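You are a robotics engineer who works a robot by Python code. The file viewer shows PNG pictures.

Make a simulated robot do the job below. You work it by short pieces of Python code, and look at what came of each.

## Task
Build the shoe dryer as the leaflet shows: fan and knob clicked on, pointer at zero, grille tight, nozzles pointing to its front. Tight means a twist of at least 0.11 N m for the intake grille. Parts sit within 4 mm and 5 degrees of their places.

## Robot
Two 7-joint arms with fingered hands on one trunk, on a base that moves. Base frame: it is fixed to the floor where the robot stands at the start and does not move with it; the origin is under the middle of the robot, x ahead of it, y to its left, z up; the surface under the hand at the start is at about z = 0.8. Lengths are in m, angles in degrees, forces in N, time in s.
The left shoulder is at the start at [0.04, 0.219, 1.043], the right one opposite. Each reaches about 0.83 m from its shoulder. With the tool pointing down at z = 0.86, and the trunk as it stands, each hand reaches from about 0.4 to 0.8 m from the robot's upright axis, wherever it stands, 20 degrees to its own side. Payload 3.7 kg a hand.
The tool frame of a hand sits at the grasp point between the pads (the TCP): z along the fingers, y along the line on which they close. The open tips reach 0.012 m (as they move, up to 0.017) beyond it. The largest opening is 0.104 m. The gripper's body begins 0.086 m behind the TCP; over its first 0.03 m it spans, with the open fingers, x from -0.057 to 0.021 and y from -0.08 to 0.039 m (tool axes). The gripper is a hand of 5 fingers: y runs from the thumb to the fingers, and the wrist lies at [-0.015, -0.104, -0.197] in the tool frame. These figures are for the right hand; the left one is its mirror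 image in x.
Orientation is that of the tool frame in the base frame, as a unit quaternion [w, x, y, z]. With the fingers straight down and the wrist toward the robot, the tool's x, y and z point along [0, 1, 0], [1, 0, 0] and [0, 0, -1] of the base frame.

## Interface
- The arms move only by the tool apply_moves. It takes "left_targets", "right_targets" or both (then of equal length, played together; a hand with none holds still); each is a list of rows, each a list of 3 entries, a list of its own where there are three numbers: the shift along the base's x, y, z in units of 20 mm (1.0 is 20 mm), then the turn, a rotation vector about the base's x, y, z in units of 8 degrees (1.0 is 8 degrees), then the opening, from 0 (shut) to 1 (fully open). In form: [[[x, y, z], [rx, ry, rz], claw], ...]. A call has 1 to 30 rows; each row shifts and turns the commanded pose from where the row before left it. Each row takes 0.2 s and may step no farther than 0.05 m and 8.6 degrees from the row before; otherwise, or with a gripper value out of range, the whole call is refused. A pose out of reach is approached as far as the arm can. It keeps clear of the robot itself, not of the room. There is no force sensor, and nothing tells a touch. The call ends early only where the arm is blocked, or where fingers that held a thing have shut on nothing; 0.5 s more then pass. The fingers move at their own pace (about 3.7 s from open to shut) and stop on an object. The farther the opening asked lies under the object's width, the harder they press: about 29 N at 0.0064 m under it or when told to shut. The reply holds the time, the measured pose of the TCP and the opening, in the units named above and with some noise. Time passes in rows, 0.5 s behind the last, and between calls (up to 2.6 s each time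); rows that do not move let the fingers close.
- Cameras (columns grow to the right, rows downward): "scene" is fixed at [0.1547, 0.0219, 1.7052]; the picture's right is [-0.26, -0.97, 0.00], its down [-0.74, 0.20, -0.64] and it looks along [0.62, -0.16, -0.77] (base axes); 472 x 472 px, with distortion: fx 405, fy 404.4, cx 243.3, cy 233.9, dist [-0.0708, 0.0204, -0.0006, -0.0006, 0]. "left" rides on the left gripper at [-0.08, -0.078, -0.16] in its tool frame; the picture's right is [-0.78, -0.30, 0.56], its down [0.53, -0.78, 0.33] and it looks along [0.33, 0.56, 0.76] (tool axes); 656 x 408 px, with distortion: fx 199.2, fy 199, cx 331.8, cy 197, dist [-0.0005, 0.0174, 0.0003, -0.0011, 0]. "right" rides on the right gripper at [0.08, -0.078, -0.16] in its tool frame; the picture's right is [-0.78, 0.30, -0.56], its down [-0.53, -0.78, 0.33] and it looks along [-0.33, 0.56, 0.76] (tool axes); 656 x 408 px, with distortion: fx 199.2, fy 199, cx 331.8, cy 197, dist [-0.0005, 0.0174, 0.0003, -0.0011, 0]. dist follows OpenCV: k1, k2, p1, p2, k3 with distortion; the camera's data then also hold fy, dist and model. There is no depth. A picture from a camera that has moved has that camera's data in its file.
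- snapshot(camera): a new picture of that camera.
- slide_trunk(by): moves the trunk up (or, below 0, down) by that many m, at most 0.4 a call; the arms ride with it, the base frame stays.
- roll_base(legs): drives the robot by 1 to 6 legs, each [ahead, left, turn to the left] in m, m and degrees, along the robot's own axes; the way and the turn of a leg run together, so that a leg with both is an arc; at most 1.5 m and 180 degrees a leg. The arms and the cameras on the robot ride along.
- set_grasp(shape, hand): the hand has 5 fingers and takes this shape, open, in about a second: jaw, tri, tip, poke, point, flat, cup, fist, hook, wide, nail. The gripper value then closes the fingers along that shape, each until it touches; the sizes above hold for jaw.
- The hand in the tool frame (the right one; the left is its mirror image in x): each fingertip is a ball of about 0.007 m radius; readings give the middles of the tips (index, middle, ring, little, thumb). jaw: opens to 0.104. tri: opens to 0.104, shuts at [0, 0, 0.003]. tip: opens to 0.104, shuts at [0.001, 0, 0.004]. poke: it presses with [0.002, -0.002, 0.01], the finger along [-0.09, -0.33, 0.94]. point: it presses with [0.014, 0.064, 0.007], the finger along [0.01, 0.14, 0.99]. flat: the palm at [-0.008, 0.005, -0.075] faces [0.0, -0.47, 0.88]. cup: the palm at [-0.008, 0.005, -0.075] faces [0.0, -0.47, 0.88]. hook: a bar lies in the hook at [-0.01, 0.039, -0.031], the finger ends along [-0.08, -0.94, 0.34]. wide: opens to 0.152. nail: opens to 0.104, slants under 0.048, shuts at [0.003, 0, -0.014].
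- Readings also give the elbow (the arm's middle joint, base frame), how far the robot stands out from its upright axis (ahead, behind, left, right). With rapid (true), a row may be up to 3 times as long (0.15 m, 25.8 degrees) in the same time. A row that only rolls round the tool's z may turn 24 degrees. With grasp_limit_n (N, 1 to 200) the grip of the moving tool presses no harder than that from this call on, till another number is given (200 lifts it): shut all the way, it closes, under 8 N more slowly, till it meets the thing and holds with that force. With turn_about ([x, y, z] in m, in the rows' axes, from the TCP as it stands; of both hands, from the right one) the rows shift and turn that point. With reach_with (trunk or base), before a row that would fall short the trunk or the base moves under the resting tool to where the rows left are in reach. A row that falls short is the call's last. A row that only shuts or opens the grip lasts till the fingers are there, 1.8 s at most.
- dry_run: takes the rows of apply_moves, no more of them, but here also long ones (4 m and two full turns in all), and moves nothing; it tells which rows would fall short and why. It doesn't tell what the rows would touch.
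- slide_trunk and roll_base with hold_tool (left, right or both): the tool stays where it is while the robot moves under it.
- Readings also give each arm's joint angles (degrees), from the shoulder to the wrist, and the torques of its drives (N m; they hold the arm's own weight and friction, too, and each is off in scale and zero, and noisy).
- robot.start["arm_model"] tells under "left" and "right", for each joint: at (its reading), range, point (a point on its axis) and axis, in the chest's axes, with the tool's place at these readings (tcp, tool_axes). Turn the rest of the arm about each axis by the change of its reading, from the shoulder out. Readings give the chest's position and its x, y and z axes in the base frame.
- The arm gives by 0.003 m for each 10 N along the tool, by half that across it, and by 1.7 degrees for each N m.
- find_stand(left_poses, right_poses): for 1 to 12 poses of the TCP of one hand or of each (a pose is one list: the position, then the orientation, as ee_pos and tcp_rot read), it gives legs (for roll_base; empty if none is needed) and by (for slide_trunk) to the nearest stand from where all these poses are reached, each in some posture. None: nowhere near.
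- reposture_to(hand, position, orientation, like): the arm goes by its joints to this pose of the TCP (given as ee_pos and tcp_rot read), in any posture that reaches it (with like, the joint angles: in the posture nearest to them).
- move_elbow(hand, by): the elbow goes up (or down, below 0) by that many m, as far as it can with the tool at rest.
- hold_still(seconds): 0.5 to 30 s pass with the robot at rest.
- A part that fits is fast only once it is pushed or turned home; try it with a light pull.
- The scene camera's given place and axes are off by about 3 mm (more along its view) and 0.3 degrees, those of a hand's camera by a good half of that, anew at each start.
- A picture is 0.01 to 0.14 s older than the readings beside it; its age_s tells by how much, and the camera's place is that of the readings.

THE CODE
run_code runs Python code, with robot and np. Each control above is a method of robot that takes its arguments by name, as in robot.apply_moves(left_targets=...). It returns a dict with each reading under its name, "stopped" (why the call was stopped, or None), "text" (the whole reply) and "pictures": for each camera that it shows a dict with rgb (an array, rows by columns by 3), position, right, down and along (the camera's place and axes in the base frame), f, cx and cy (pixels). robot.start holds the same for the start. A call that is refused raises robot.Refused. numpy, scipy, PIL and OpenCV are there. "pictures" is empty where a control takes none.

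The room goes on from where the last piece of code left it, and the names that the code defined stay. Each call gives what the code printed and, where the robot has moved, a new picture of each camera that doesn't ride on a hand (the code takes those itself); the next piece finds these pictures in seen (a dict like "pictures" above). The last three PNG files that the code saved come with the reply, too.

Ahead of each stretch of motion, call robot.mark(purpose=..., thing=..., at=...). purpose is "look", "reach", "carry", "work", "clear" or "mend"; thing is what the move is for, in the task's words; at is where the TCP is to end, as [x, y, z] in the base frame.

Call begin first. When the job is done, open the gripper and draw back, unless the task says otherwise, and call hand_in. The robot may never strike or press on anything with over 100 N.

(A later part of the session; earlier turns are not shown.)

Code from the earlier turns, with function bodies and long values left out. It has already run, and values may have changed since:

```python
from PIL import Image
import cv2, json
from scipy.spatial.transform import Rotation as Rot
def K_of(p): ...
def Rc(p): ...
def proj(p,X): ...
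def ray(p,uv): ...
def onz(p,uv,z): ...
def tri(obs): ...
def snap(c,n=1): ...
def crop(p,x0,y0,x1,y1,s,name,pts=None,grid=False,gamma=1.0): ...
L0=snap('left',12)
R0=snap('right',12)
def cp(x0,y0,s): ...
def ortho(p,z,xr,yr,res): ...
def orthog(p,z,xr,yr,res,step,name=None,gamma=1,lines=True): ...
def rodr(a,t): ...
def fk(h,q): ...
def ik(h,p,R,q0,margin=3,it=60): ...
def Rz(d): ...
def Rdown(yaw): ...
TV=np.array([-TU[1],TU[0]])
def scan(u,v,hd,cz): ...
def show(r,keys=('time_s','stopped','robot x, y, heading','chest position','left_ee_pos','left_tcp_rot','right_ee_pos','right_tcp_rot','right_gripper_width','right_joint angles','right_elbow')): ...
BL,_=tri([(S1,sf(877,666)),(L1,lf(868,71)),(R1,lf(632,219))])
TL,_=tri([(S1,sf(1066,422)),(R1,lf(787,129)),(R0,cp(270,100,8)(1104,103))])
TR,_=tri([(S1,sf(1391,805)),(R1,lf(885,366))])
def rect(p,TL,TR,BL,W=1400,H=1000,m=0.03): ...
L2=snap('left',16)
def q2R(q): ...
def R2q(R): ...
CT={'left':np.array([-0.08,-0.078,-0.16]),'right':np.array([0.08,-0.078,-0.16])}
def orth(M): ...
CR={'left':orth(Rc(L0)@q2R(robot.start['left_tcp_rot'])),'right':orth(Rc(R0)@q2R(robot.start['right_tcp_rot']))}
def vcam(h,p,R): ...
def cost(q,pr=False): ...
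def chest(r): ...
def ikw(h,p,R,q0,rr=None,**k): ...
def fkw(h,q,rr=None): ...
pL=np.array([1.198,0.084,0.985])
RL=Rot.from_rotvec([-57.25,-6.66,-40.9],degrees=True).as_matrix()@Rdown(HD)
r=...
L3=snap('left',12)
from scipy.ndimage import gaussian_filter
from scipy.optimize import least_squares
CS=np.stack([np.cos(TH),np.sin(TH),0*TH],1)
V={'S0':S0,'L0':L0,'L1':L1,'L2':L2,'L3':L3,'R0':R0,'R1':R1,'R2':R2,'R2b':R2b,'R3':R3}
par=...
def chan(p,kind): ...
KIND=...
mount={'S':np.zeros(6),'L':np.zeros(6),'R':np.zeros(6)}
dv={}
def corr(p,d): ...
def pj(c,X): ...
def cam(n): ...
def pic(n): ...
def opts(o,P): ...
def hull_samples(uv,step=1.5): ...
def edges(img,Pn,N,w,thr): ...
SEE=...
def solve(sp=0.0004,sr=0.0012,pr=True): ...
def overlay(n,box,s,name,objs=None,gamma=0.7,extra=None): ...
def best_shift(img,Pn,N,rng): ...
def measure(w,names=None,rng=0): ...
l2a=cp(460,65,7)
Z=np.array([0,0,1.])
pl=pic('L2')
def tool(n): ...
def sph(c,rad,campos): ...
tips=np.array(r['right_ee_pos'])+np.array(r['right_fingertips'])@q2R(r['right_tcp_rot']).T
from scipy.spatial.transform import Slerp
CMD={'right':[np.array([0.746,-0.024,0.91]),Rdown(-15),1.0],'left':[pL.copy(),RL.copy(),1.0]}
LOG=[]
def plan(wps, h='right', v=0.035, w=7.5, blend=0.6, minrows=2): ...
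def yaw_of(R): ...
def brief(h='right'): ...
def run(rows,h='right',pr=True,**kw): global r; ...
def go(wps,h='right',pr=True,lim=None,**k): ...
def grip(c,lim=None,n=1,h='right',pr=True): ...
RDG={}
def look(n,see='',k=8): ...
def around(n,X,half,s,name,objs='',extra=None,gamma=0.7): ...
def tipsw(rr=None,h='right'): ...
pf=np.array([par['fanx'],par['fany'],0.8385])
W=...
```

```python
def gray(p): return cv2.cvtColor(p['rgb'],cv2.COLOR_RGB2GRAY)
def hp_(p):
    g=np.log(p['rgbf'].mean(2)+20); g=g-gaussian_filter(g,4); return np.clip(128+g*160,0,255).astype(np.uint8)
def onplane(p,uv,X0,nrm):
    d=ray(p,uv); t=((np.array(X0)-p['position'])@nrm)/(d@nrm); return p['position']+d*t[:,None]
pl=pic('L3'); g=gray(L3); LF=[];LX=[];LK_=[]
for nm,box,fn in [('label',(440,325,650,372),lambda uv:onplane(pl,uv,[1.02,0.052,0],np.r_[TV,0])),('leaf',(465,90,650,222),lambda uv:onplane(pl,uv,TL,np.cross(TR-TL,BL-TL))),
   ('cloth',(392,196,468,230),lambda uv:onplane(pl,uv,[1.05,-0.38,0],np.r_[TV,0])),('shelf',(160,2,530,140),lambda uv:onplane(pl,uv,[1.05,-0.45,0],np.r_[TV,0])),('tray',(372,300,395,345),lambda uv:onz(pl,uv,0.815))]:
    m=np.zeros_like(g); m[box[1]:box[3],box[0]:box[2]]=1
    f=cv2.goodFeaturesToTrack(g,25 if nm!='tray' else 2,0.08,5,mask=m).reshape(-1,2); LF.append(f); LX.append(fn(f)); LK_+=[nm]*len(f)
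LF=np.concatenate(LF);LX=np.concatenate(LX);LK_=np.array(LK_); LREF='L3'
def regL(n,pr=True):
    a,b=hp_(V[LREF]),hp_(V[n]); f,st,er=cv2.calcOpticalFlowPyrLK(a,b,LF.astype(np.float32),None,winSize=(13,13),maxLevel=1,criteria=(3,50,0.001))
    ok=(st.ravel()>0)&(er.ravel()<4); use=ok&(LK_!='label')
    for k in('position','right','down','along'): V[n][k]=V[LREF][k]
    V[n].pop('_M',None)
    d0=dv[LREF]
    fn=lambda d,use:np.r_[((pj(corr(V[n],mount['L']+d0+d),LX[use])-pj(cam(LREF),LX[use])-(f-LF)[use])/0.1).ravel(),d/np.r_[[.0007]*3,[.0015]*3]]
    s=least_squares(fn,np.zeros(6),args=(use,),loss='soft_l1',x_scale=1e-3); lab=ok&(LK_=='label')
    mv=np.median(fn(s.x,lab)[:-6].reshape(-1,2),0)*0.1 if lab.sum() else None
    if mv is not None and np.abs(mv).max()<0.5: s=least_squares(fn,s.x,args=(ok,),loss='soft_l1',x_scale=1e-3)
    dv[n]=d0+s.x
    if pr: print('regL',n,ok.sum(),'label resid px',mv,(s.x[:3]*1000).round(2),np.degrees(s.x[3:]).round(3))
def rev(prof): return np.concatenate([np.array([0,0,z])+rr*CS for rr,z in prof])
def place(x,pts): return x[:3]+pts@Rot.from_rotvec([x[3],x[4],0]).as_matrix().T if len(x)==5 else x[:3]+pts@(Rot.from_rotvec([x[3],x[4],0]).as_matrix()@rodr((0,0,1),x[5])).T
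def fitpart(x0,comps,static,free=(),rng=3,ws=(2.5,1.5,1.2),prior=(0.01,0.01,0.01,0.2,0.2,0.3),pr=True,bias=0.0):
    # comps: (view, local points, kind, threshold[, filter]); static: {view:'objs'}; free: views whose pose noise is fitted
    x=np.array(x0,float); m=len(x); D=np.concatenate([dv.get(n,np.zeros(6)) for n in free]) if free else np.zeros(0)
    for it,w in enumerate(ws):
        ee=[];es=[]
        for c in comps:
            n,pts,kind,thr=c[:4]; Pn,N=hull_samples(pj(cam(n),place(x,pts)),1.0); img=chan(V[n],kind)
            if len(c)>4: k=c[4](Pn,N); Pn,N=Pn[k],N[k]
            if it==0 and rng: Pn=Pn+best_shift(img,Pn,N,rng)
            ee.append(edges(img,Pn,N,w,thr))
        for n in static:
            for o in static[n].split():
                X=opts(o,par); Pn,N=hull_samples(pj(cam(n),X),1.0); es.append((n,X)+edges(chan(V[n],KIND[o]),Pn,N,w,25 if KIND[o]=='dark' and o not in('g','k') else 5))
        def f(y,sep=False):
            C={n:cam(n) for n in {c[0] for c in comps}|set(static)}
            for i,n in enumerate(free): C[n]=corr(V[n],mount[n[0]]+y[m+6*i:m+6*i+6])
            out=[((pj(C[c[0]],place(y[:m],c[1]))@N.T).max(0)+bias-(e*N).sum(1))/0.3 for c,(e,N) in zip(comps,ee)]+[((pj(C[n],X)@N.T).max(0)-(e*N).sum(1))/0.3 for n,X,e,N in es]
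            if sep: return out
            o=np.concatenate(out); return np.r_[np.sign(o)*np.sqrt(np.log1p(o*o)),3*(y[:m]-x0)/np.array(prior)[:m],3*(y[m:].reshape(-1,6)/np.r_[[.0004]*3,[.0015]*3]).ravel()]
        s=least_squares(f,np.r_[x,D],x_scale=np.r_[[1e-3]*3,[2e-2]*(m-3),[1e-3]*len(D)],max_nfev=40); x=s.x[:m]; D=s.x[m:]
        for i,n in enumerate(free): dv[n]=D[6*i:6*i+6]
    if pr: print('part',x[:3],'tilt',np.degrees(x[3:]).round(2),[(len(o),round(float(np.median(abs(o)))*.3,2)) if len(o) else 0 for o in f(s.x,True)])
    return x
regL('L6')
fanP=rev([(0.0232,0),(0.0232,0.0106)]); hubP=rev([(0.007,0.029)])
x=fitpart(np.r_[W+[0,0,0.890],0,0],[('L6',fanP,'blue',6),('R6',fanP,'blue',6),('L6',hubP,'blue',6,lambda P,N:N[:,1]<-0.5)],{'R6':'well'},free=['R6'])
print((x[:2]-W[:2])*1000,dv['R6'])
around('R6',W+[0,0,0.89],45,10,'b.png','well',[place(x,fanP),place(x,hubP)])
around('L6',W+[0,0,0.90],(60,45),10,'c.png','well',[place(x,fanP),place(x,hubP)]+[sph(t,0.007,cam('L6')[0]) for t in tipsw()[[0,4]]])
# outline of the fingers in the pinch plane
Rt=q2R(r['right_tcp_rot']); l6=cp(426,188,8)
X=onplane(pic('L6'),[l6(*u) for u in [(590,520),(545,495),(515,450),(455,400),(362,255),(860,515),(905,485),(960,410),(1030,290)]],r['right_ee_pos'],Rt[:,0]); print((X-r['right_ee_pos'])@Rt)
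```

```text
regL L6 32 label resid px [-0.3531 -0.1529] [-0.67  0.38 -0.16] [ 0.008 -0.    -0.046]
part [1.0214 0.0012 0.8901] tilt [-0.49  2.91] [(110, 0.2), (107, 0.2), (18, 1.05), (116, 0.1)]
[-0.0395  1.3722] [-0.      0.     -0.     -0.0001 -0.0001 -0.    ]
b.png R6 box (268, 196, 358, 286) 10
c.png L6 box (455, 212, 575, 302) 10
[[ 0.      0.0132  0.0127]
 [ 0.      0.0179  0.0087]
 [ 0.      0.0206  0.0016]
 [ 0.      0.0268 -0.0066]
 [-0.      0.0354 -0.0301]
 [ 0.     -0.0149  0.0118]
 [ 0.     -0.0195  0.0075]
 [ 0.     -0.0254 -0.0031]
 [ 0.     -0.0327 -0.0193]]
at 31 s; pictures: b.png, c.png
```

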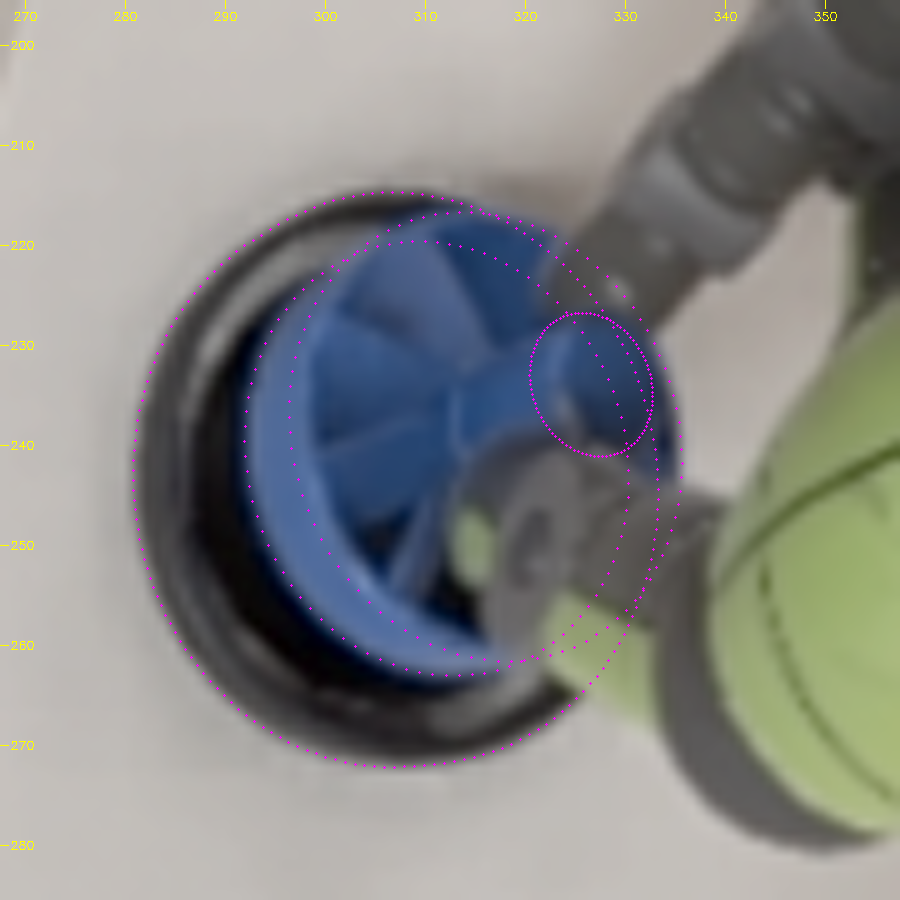

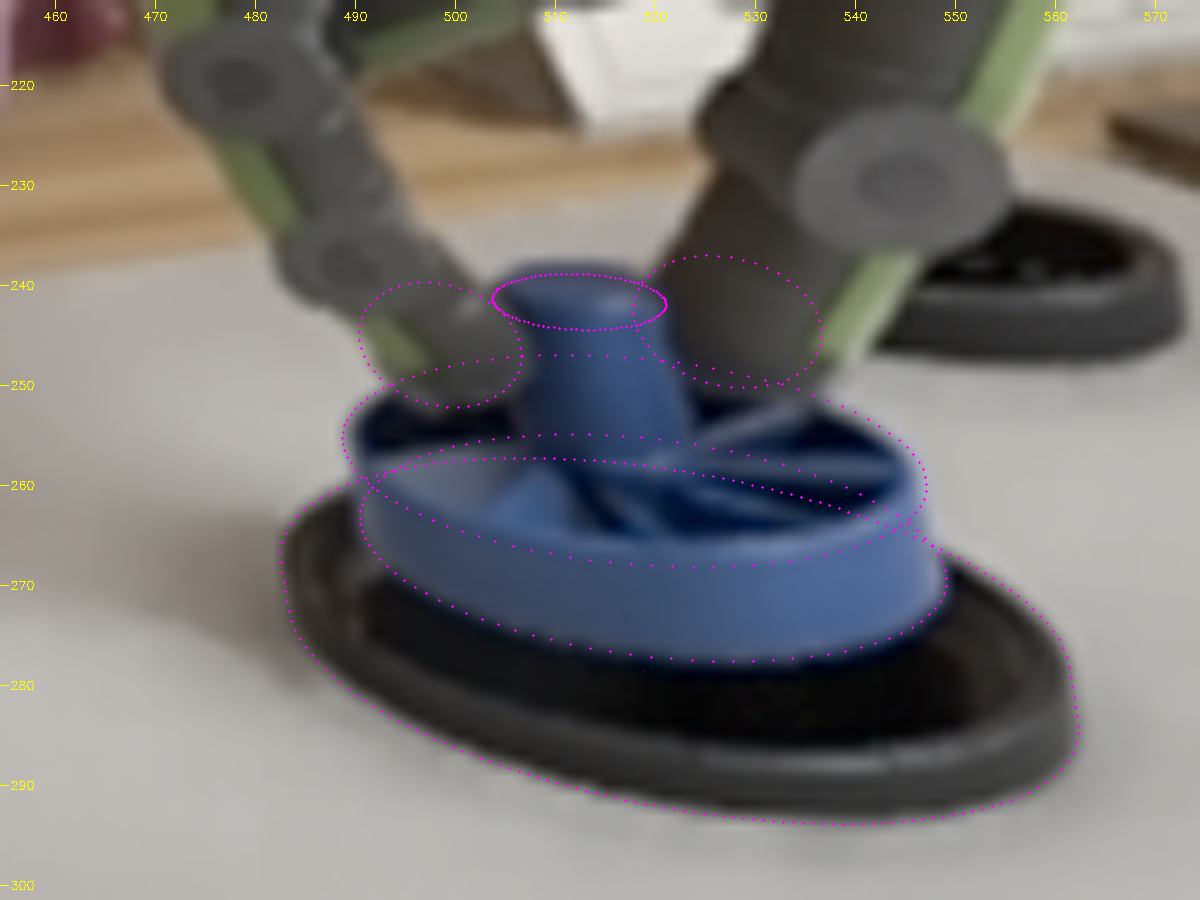

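```python
def goal(x,dest,k=1.0,dyaw=0,h='right'):
    dR=Rz(dyaw)@Rot.from_rotvec([-k*x[3],-k*x[4],0]).as_matrix()
    return np.array(dest,float)+dR@(CMD[h][0]-x[:3]),dR@CMD[h][1]
p1,R1_=goal(x,W+[0,0.0001,0.882],0.85); p2,_=goal(x,W+[0,0.0001,0.8505],0.85)
print(p1,p2)
go([(p1,R1_,0,0.005),(p2,R1_,0,0.005)])
look('R7'); look('L7'); regL('L7')
xe=np.r_[W+[0,0,0.8505],0,0]; hubP=rev([(0.007,0.030)])
around('R7',W+[0,0,0.87],45,10,'b.png','well',[place(xe,fanP),place(xe,hubP)],gamma=0.55)
around('L7',W+[0,0,0.89],(60,45),10,'c.png','well',[place(xe,hubP)])
```

```text
[ 1.0203 -0.0016  0.9099] [ 1.0203 -0.0016  0.8784]
t=33.7 stop=None pos=[ 1.0205 -0.0011  0.8773] err_mm=[ 0.2  0.5 -1.1] yaw=-10.2 rerr=[-0.07 -0.07 -0.23] w=0.0114
  q=[36.1, 38.5, -39.1, 100.2, 43.0, -65.8, 14.8] tau=[12.23, 2.67, 6.86, 5.63, -0.38, 0.68, -0.15] elb=[0.6179, -0.0007, 1.0122] cz=1.2081
  tips=[[0.0005, 0.0117, 0.0038], [-0.0082, -0.0031, -0.0588], [-0.0251, -0.0031, -0.0659], [-0.0368, -0.005, -0.0709], [0.0001, -0.0125, 0.0032]]
regL L7 54 label resid px [-0.3995 -0.2573] [-0.57  0.27 -0.26] [ 0.023  0.002 -0.035]
b.png R7 box (275, 191, 365, 281) 10
c.png L7 box (456, 220, 576, 310) 10
at 34 s; pictures: scene, b.png, c.png
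```

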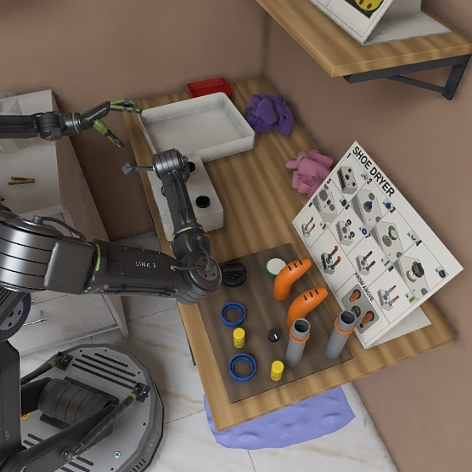

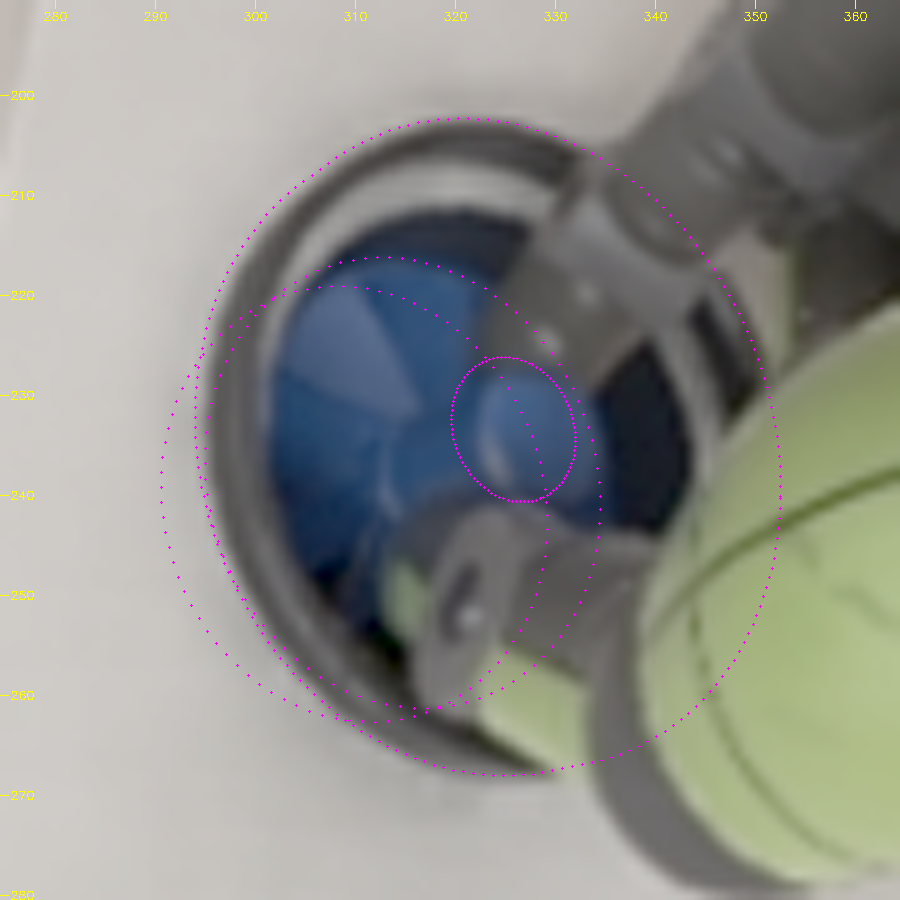

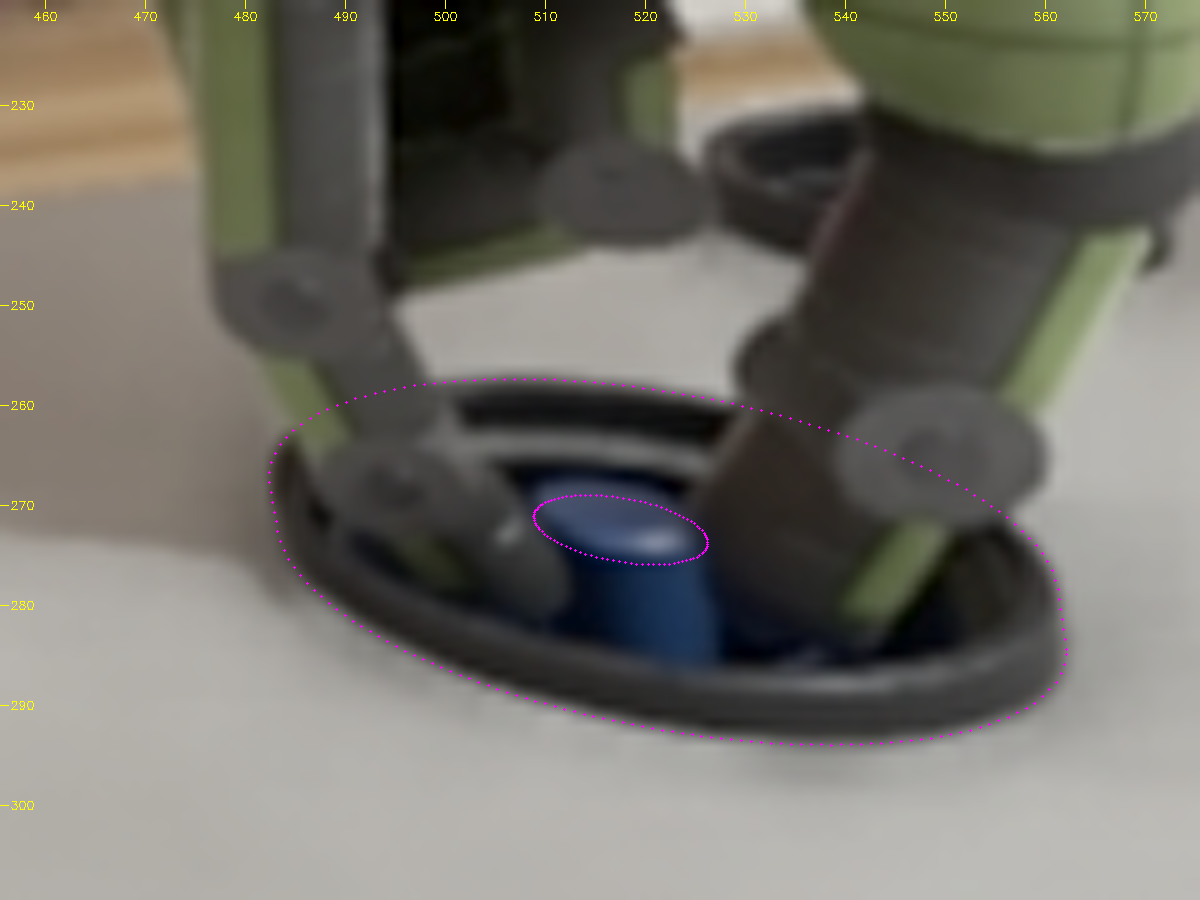

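```python
robot.mark(purpose='clear',thing='fan',at=[W[0],W[1],0.903])
grip(0.19,pr=False)
Rp=Rdown(-10); pp=W-Rp@np.array([0.002,-0.002,0.01])
go([(CMD['right'][0]+[0,0,0.012],None,0.19,0.008),(pp+[0,0,0.893],Rp,0.19,0.01)])
look('R8'); look('L8'); regL('L8')
robot.mark(purpose='work',thing='fan',at=(pp+[0,0,0.868]).tolist())
r=robot.set_grasp(shape='poke',hand='right'); CMD['right'][2]=1.0; brief()
look('R9'); look('L9'); regL('L9')
around('R8',W+[0,0,0.87],45,10,'a.png','well',[place(np.r_[W+[0,0,z],0,0],hubP) for z in (0.846,)],gamma=0.55)
around('L8',W+[0,0,0.89],(60,45),10,'b.png','well',[place(np.r_[W+[0,0,z],0,0],hubP) for z in (0.846,)])
around('L9',W+[0,0,0.91],(80,60),8,'c.png','well',[sph(t,0.007,cam('L9')[0]) for t in tipsw()[[0,4]]])
```

```text
t=36.5 stop=None pos=[ 1.0244 -0.0028  0.9023] err_mm=[ 1.3 -0.4 -0.7] yaw=-10.3 rerr=[-0.01 -0.16 -0.3 ] w=0.0189
  q=[40.6, 37.6, -39.5, 100.2, 44.6, -71.9, 15.2] tau=[12.79, 2.38, 7.07, 5.45, -0.28, 0.8, -0.19] elb=[0.6322, -0.0069, 1.0213] cz=1.2081
  tips=[[0.0013, 0.0177, 0.0044], [-0.0093, -0.0028, -0.0494], [-0.0244, -0.006, -0.0564], [-0.0362, -0.0076, -0.0621], [0.0006, -0.0182, 0.0027]]
regL L8 53 label resid px [-0.3057 -0.1519] [-0.43  0.23 -0.18] [ 0.039  0.013 -0.029]
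t=38.1 stop=None pos=[ 1.0245 -0.0027  0.9023] err_mm=[ 1.4 -0.3 -0.7] yaw=-10.3 rerr=[-0.03 -0.32 -0.3 ] w=0.0001
  q=[40.5, 37.6, -39.5, 100.2, 44.6, -71.9, 15.2] tau=[13.04, 2.71, 7.1, 4.86, -0.32, 0.62, -0.21] elb=[0.6322, -0.0069, 1.0213] cz=1.2081
  tips=[[0.0006, 0.0053, 0.005], [-0.0088, -0.0029, -0.045], [-0.0245, -0.0085, -0.0496], [-0.0393, -0.01, -0.0553], [0.0103, -0.0002, -0.0371]]
regL L9 39 label resid px [-0.1269 -0.1765] [-0.62  0.29 -0.25] [ 0.024  0.006 -0.038]
a.png R8 box (263, 198, 353, 288) 10
b.png L8 box (456, 220, 576, 310) 10
c.png L9 box (434, 188, 594, 308) 8
at 38 s; pictures: scene, a.png, b.png, c.png
```

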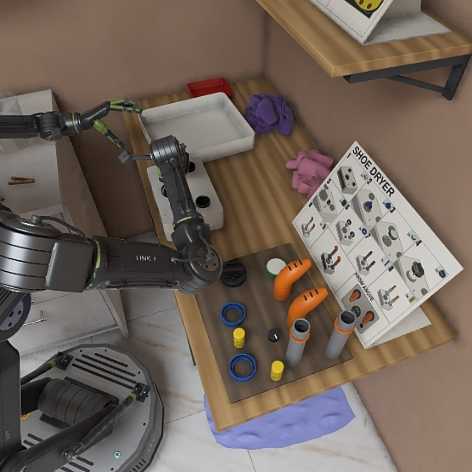

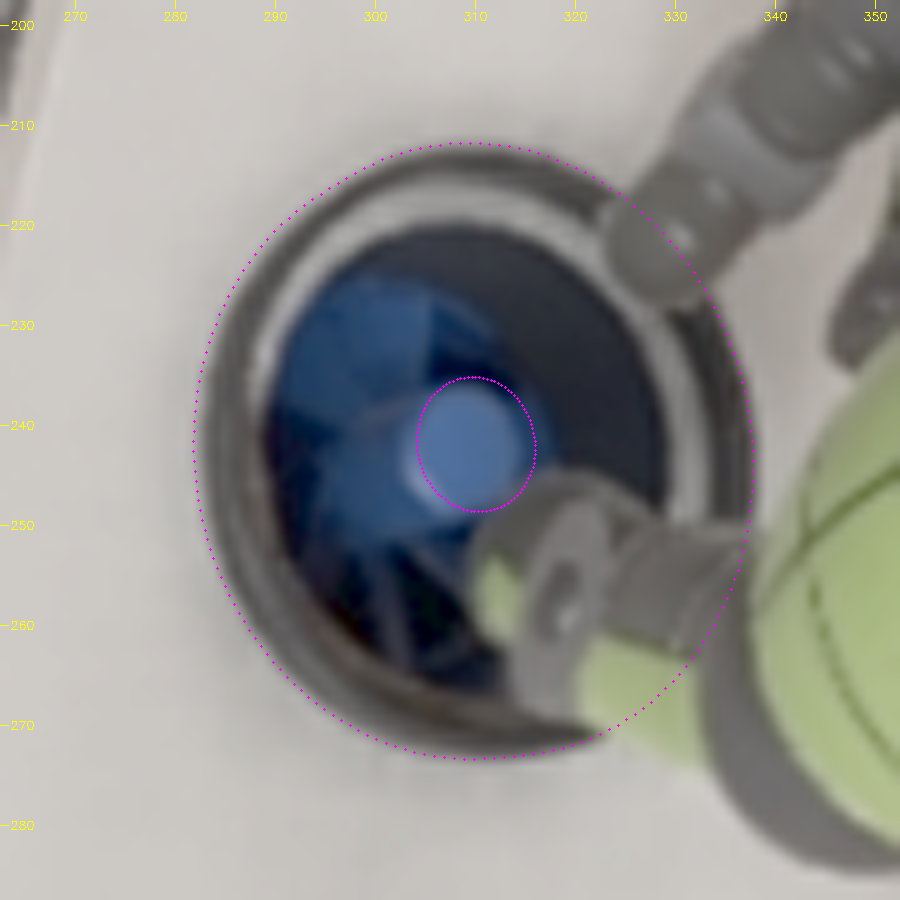

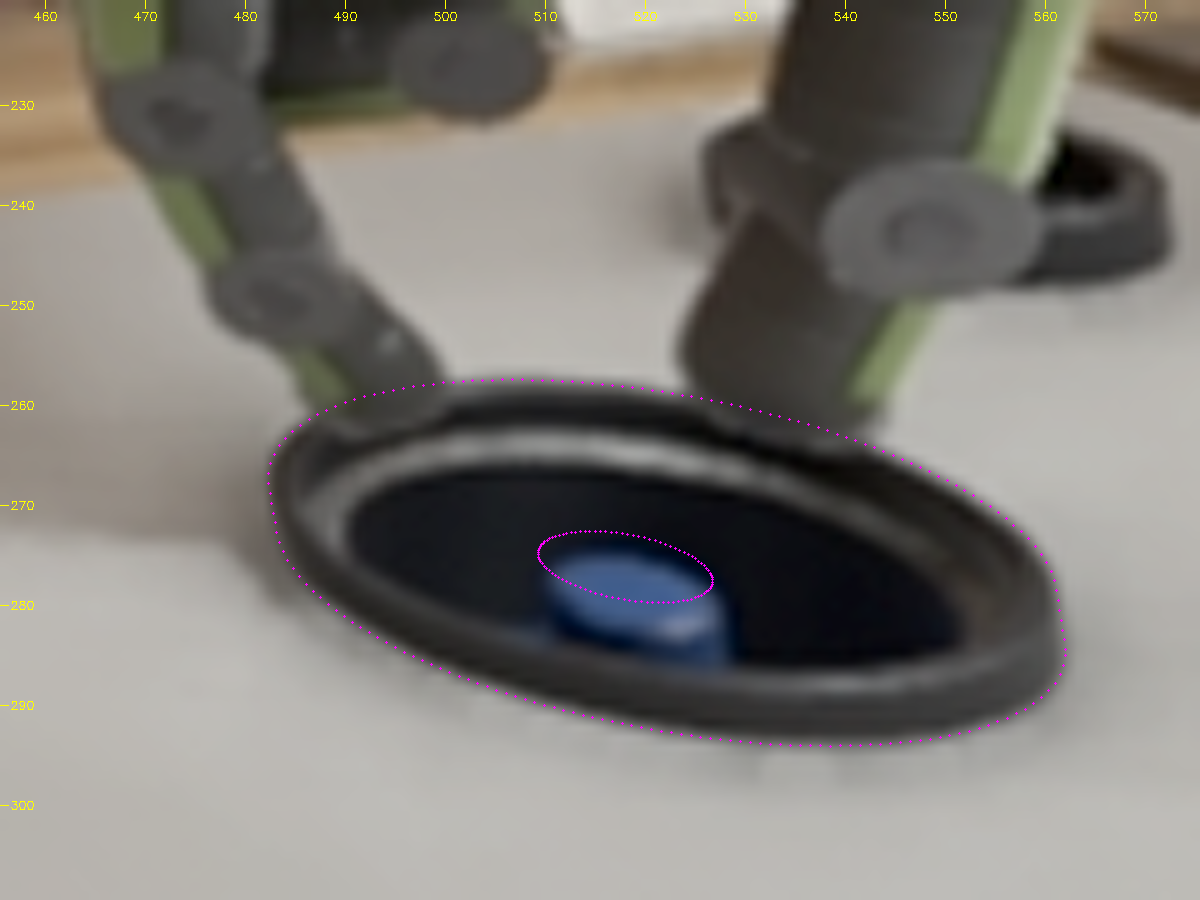

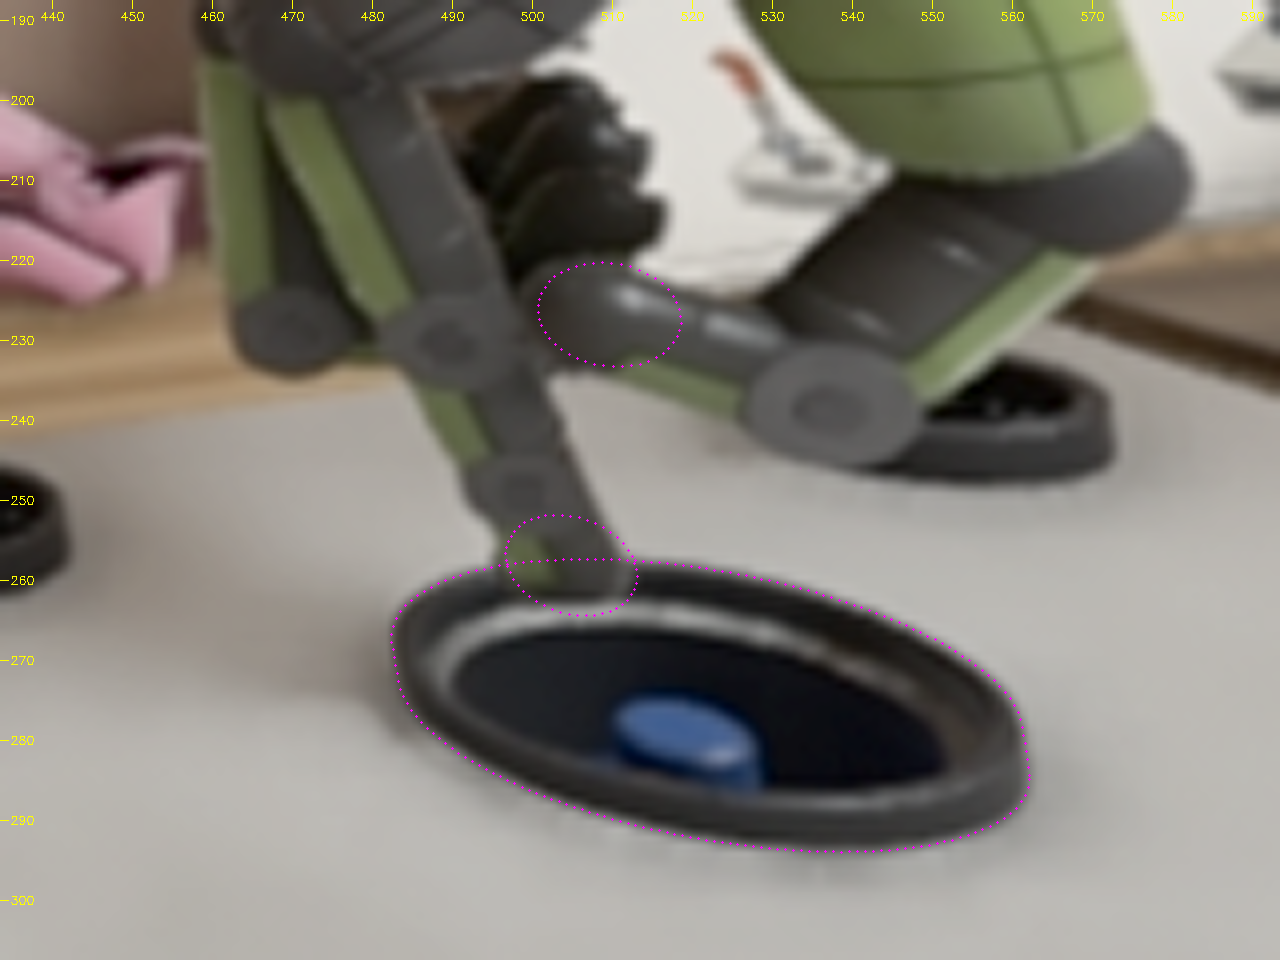

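```python
def force(r0,r1,h='right'):
    p,R,pts,ax=fk(h,r1[h+'_joint angles']); J=np.cross(ax,p-pts); dt=np.array(r1[h+'_joint torques'])-r0[h+'_joint torques']
    wt=1/np.array([1,1,.7,.7,.2,.2,.1]); F=np.linalg.lstsq(J*wt[:,None],dt*wt,rcond=None)[0]
    return (chest(r1)[1]@F).round(1)
def hubz(n):
    x=fitpart(np.r_[W+[0,0,0.8415],0,0],[(n,hubP,'blue',6,lambda P,N:N[:,1]<-0.3)],{},prior=(1e-5,1e-5,0.02,1e-3,1e-3),pr=False); return x[2]+0.03
print('hub before',hubz('L9'))
r0=r; pp=W-Rp@np.array([0.0006,0.0050,0])-[0.0005,0,0]
go([(pp+[0,0,0.888],Rp,1,0.008),(pp+[0,0,0.8745],Rp,1,0.003)],lim=200)
print(force(r0,r))
look('R10'); look('L10'); regL('L10')
around('R10',W+[0,0,0.87],45,10,'a.png','well',gamma=0.55)
around('L10',W+[0,0,0.89],(60,45),10,'b.png','well',[place(np.r_[W+[0,0,z],0,0],hubP) for z in (0.8427,)])
```

```text
hub before 0.8728245400553198
t=40.2 stop=None pos=[1.0178 0.0003 0.8804] err_mm=[1.9 0.2 5.9] yaw=-10.1 rerr=[ 0.05 -0.41 -0.14] w=0.0001
  q=[37.4, 38.1, -39.8, 100.3, 43.1, -68.9, 15.2] tau=[7.61, 3.08, 2.86, 3.08, 0.18, -0.38, -0.2] elb=[0.6236, 0.0001, 1.0116] cz=1.2073
  tips=[[0.0028, -0.002, 0.0023], [-0.0089, -0.0047, -0.0471], [-0.0256, -0.0067, -0.0546], [-0.0367, -0.0086, -0.0625], [0.0057, -0.0029, -0.0406]]
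[  0.    1.8 -10.4]
regL L10 47 label resid px [-0.206  -0.2124] [-0.57  0.29 -0.65] [ 0.031  0.005 -0.035]
a.png R10 box (277, 189, 367, 279) 10
b.png L10 box (456, 220, 576, 310) 10
at 40 s; pictures: scene, a.png, b.png
```

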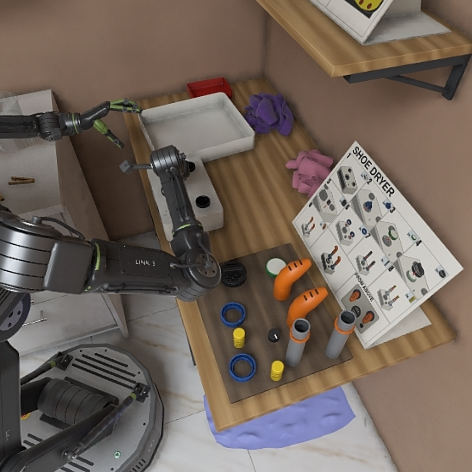

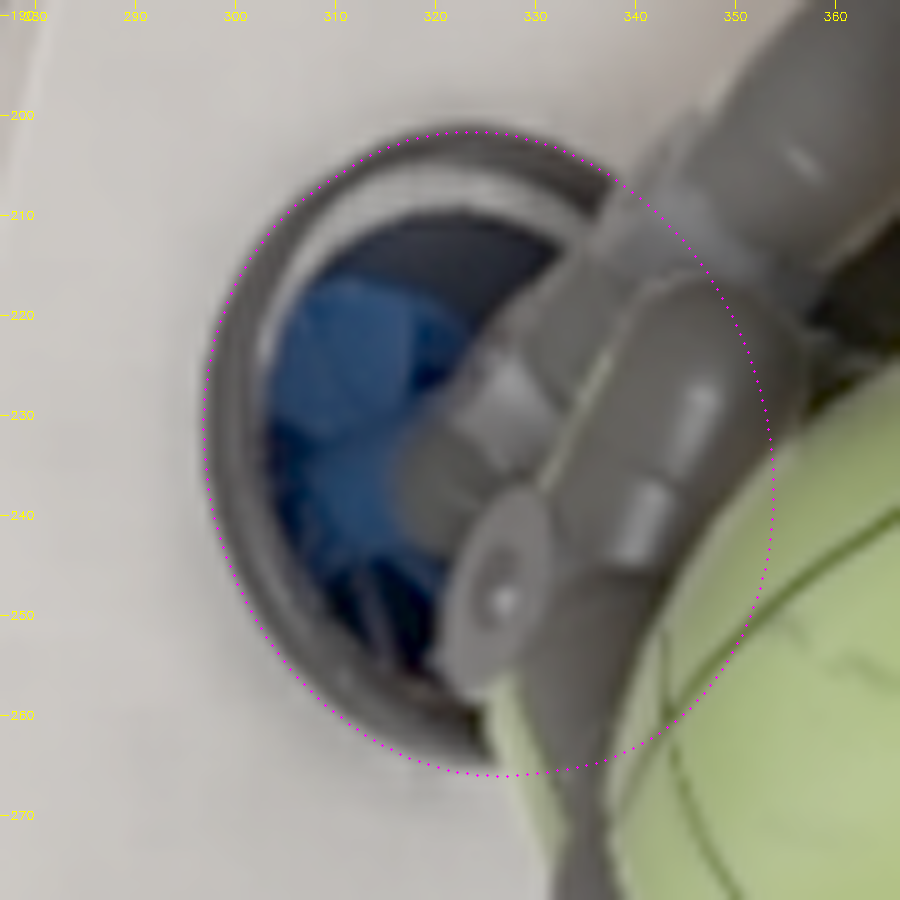

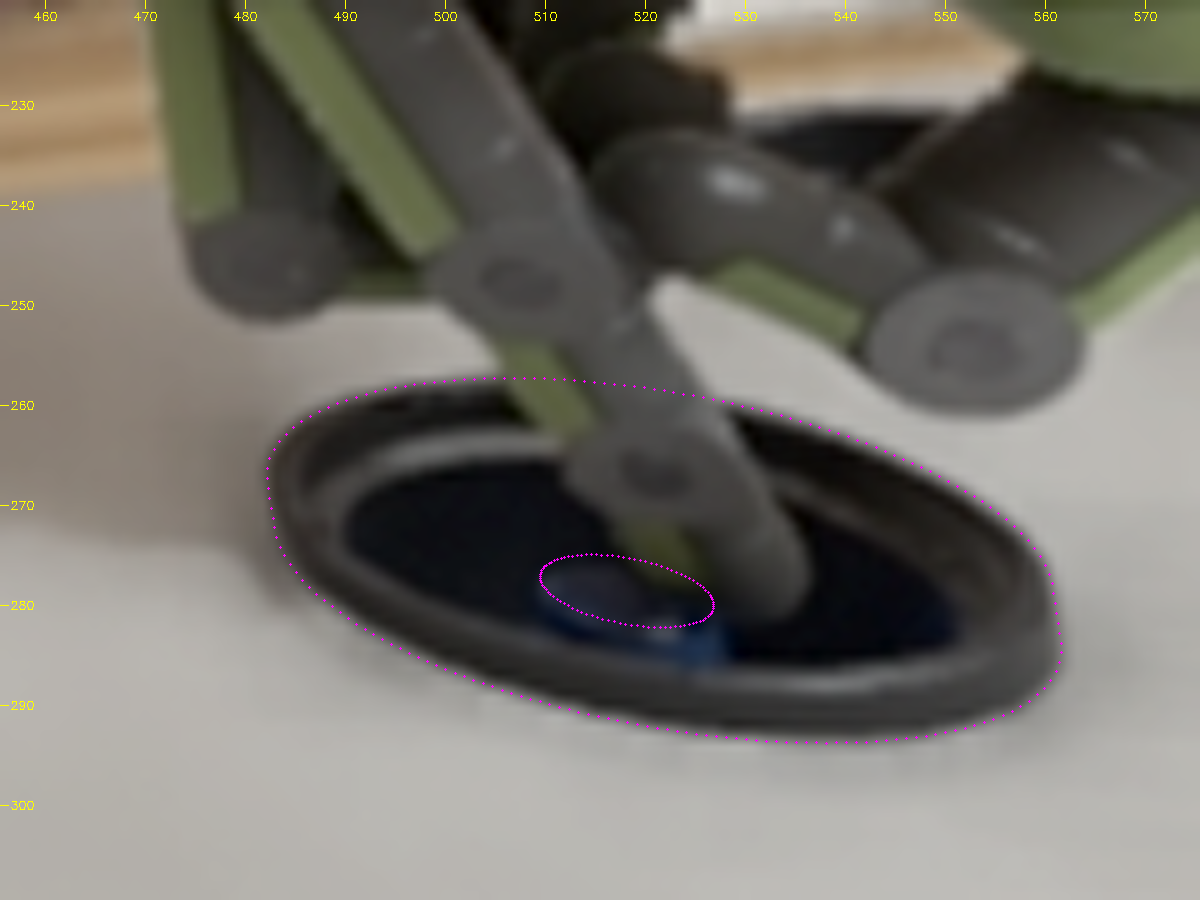

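```python
pp=W-Rp@np.array([0.0025,-0.0012,0])-[0.001,0,0]; print(pp)
c=CMD['right'][0]
go([([c[0],c[1],0.886],Rp,1,0.005),(pp+[0,0,0.886],Rp,1,0.003),(pp+[0,0,0.869],Rp,1,0.003)],blend=0.4)
print(force(r0,r),tipsw()[0])
look('R11'); look('L11'); regL('L11')
around('R11',W+[0,0,0.87],45,10,'a.png','well',gamma=0.55)
around('L11',W+[0,0,0.89],(60,45),10,'b.png','well',[place(np.r_[W+[0,0,z],0,0],hubP) for z in (0.8427,)],gamma=0.5)
```

```text
[ 1.0212 -0.0028  0.    ]
t=43.0 stop=None pos=[ 1.0256 -0.0036  0.8816] err_mm=[ 4.4 -0.8 12.6] yaw=-10.1 rerr=[-0.08 -0.97 -0.14] w=0.0001
  q=[38.2, 37.2, -39.8, 98.3, 43.2, -68.0, 14.0] tau=[3.72, 2.44, -0.96, 0.15, 0.64, -1.7, -0.33] elb=[0.6276, 0.0005, 1.012] cz=1.2073
  tips=[[0.0028, -0.002, 0.0023], [-0.0089, -0.0047, -0.0471], [-0.0256, -0.0067, -0.0546], [-0.0367, -0.0086, -0.0625], [0.0057, -0.0029, -0.0406]]
[ -1.1   3.1 -20.1] [ 1.0242 -0.0005  0.8793]
regL L11 25 label resid px [-0.2444 -0.1501] [-0.51  0.18 -1.16] [ 0.068 -0.016 -0.034]
a.png R11 box (271, 195, 361, 285) 10
b.png L11 box (456, 220, 576, 310) 10
at 43 s; pictures: scene, a.png, b.png
```

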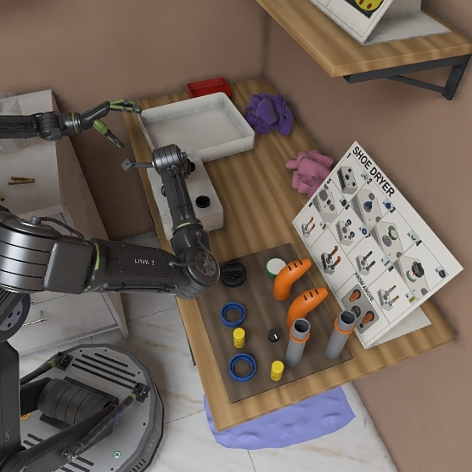

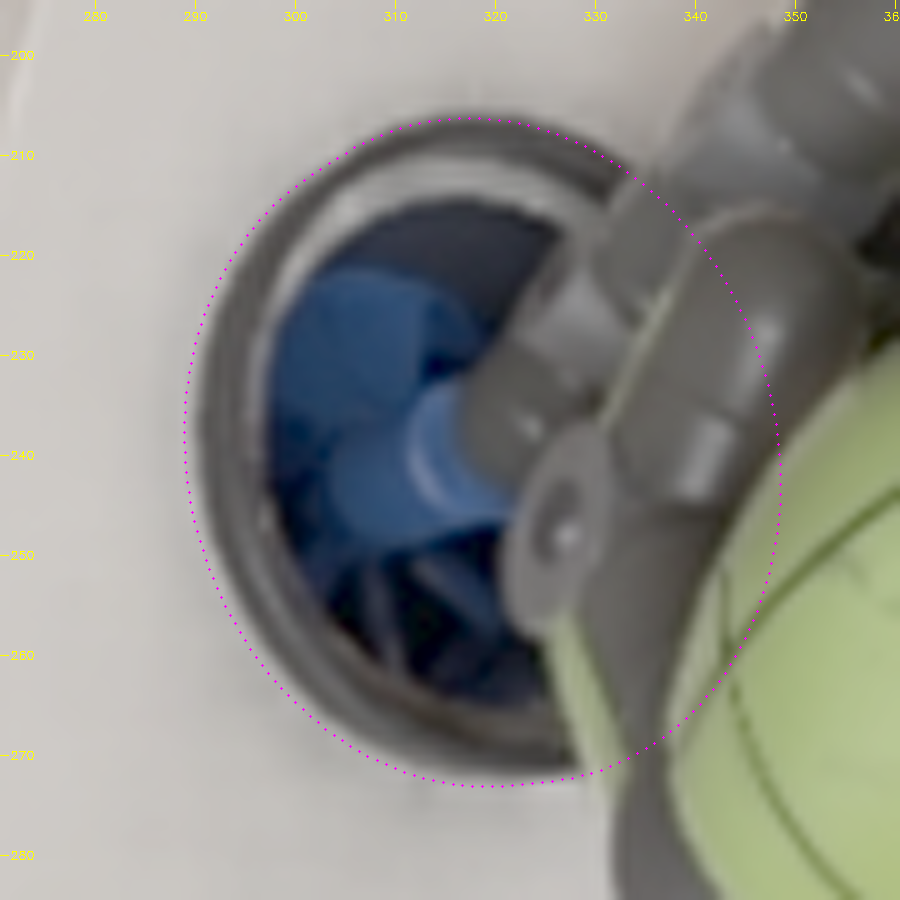

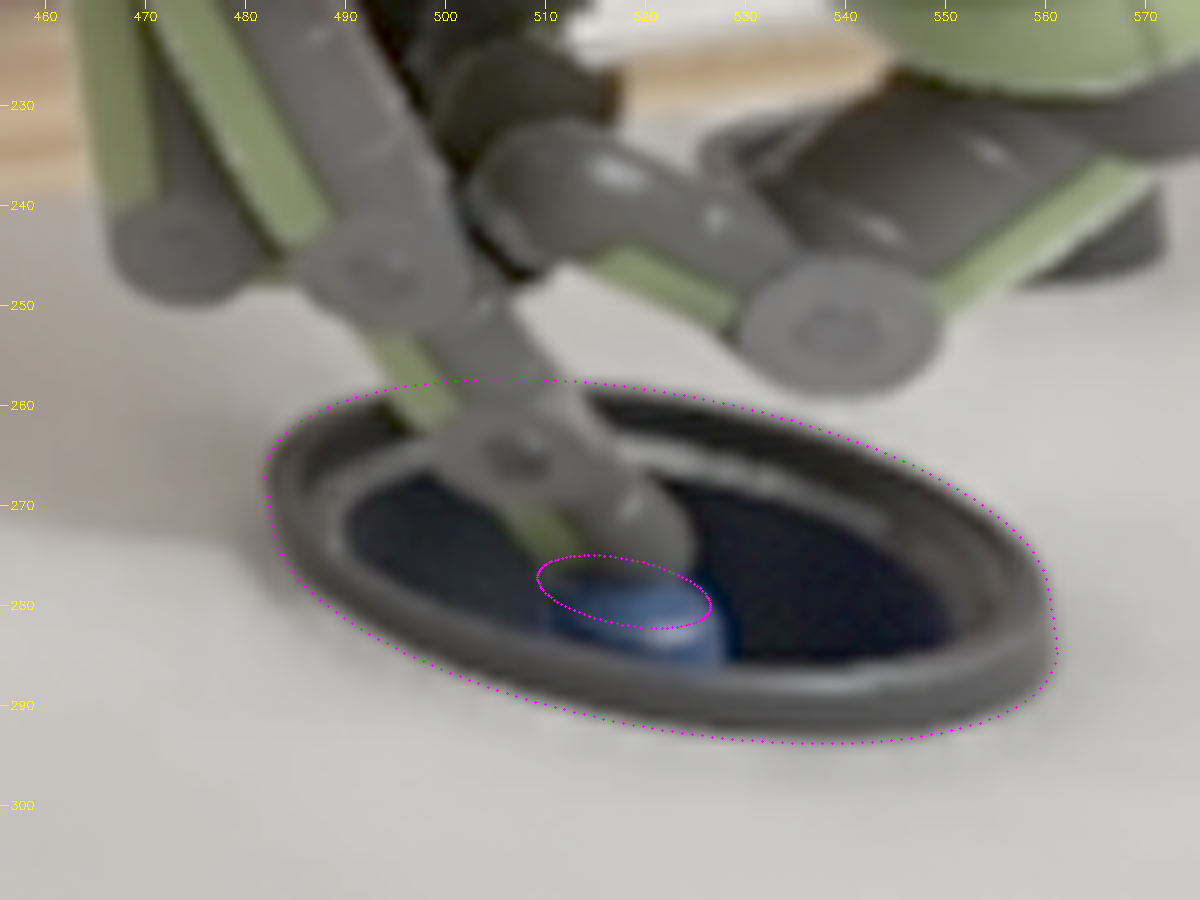

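```python
for n in ('R8','R9','R10','R11'):
    x=fitpart(np.r_[W+[0,0,0.8425],0,0],[(n,rev([(0.0232,0.0106)]),'blue',4,lambda P,N:(N[:,1]<-0.55)&(N[:,0]>-0.2))],{n:'well'},free=[n],rng=0,prior=(1e-5,1e-5,0.02,1e-3,1e-3))
ims=[]
for n in ('L8','L9','L10','L11'):
    a,b=np.meshgrid(np.linspace(0.016,-0.016,480),np.linspace(0.884,0.860,360)); d=cam(n)[0]-W; d[2]=0; d/=np.linalg.norm(d); e=np.array([d[1],-d[0],0])
    uv=pj(cam(n),W+a.reshape(-1,1)*e+b.reshape(-1,1)*Z).astype(np.float32)
    im=cv2.remap(V[n]['rgb'],uv[:,0].reshape(a.shape),uv[:,1].reshape(a.shape),cv2.INTER_CUBIC); im=(255*(im/255)**0.55).astype(np.uint8)
    for k in range(0,360,30): im[k,::4]=(255,255,0)
    ims.append(im)
Image.fromarray(np.vstack([np.hstack(ims[:2]),np.hstack(ims[2:])])).save('a.png')
ims=[orthog(pic(n),0.8535,(W[0]-0.03,W[0]+0.03),(W[1]-0.03,W[1]+0.03),0.00012,0.01,gamma=0.5)[:499,:499] for n in ('R8','R9','R10','R11')]
Image.fromarray(np.vstack([np.hstack(ims[:2]),np.hstack(ims[2:])])).save('b.png')
```

```text
part [ 1.0214 -0.0001  0.8426] tilt [-0. -0.] [(18, 0.19), (148, 0.1)]
part [ 1.0214 -0.0001  0.8422] tilt [-0. -0.] [(22, 0.15), (131, 0.1)]
part [ 1.0214 -0.0001  0.8415] tilt [-0. -0.] [(19, 0.1), (126, 0.1)]
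part [ 1.0214 -0.0001  0.8407] tilt [-0.  0.] [(21, 0.1), (135, 0.1)]
at 43 s; pictures: a.png, b.png
```

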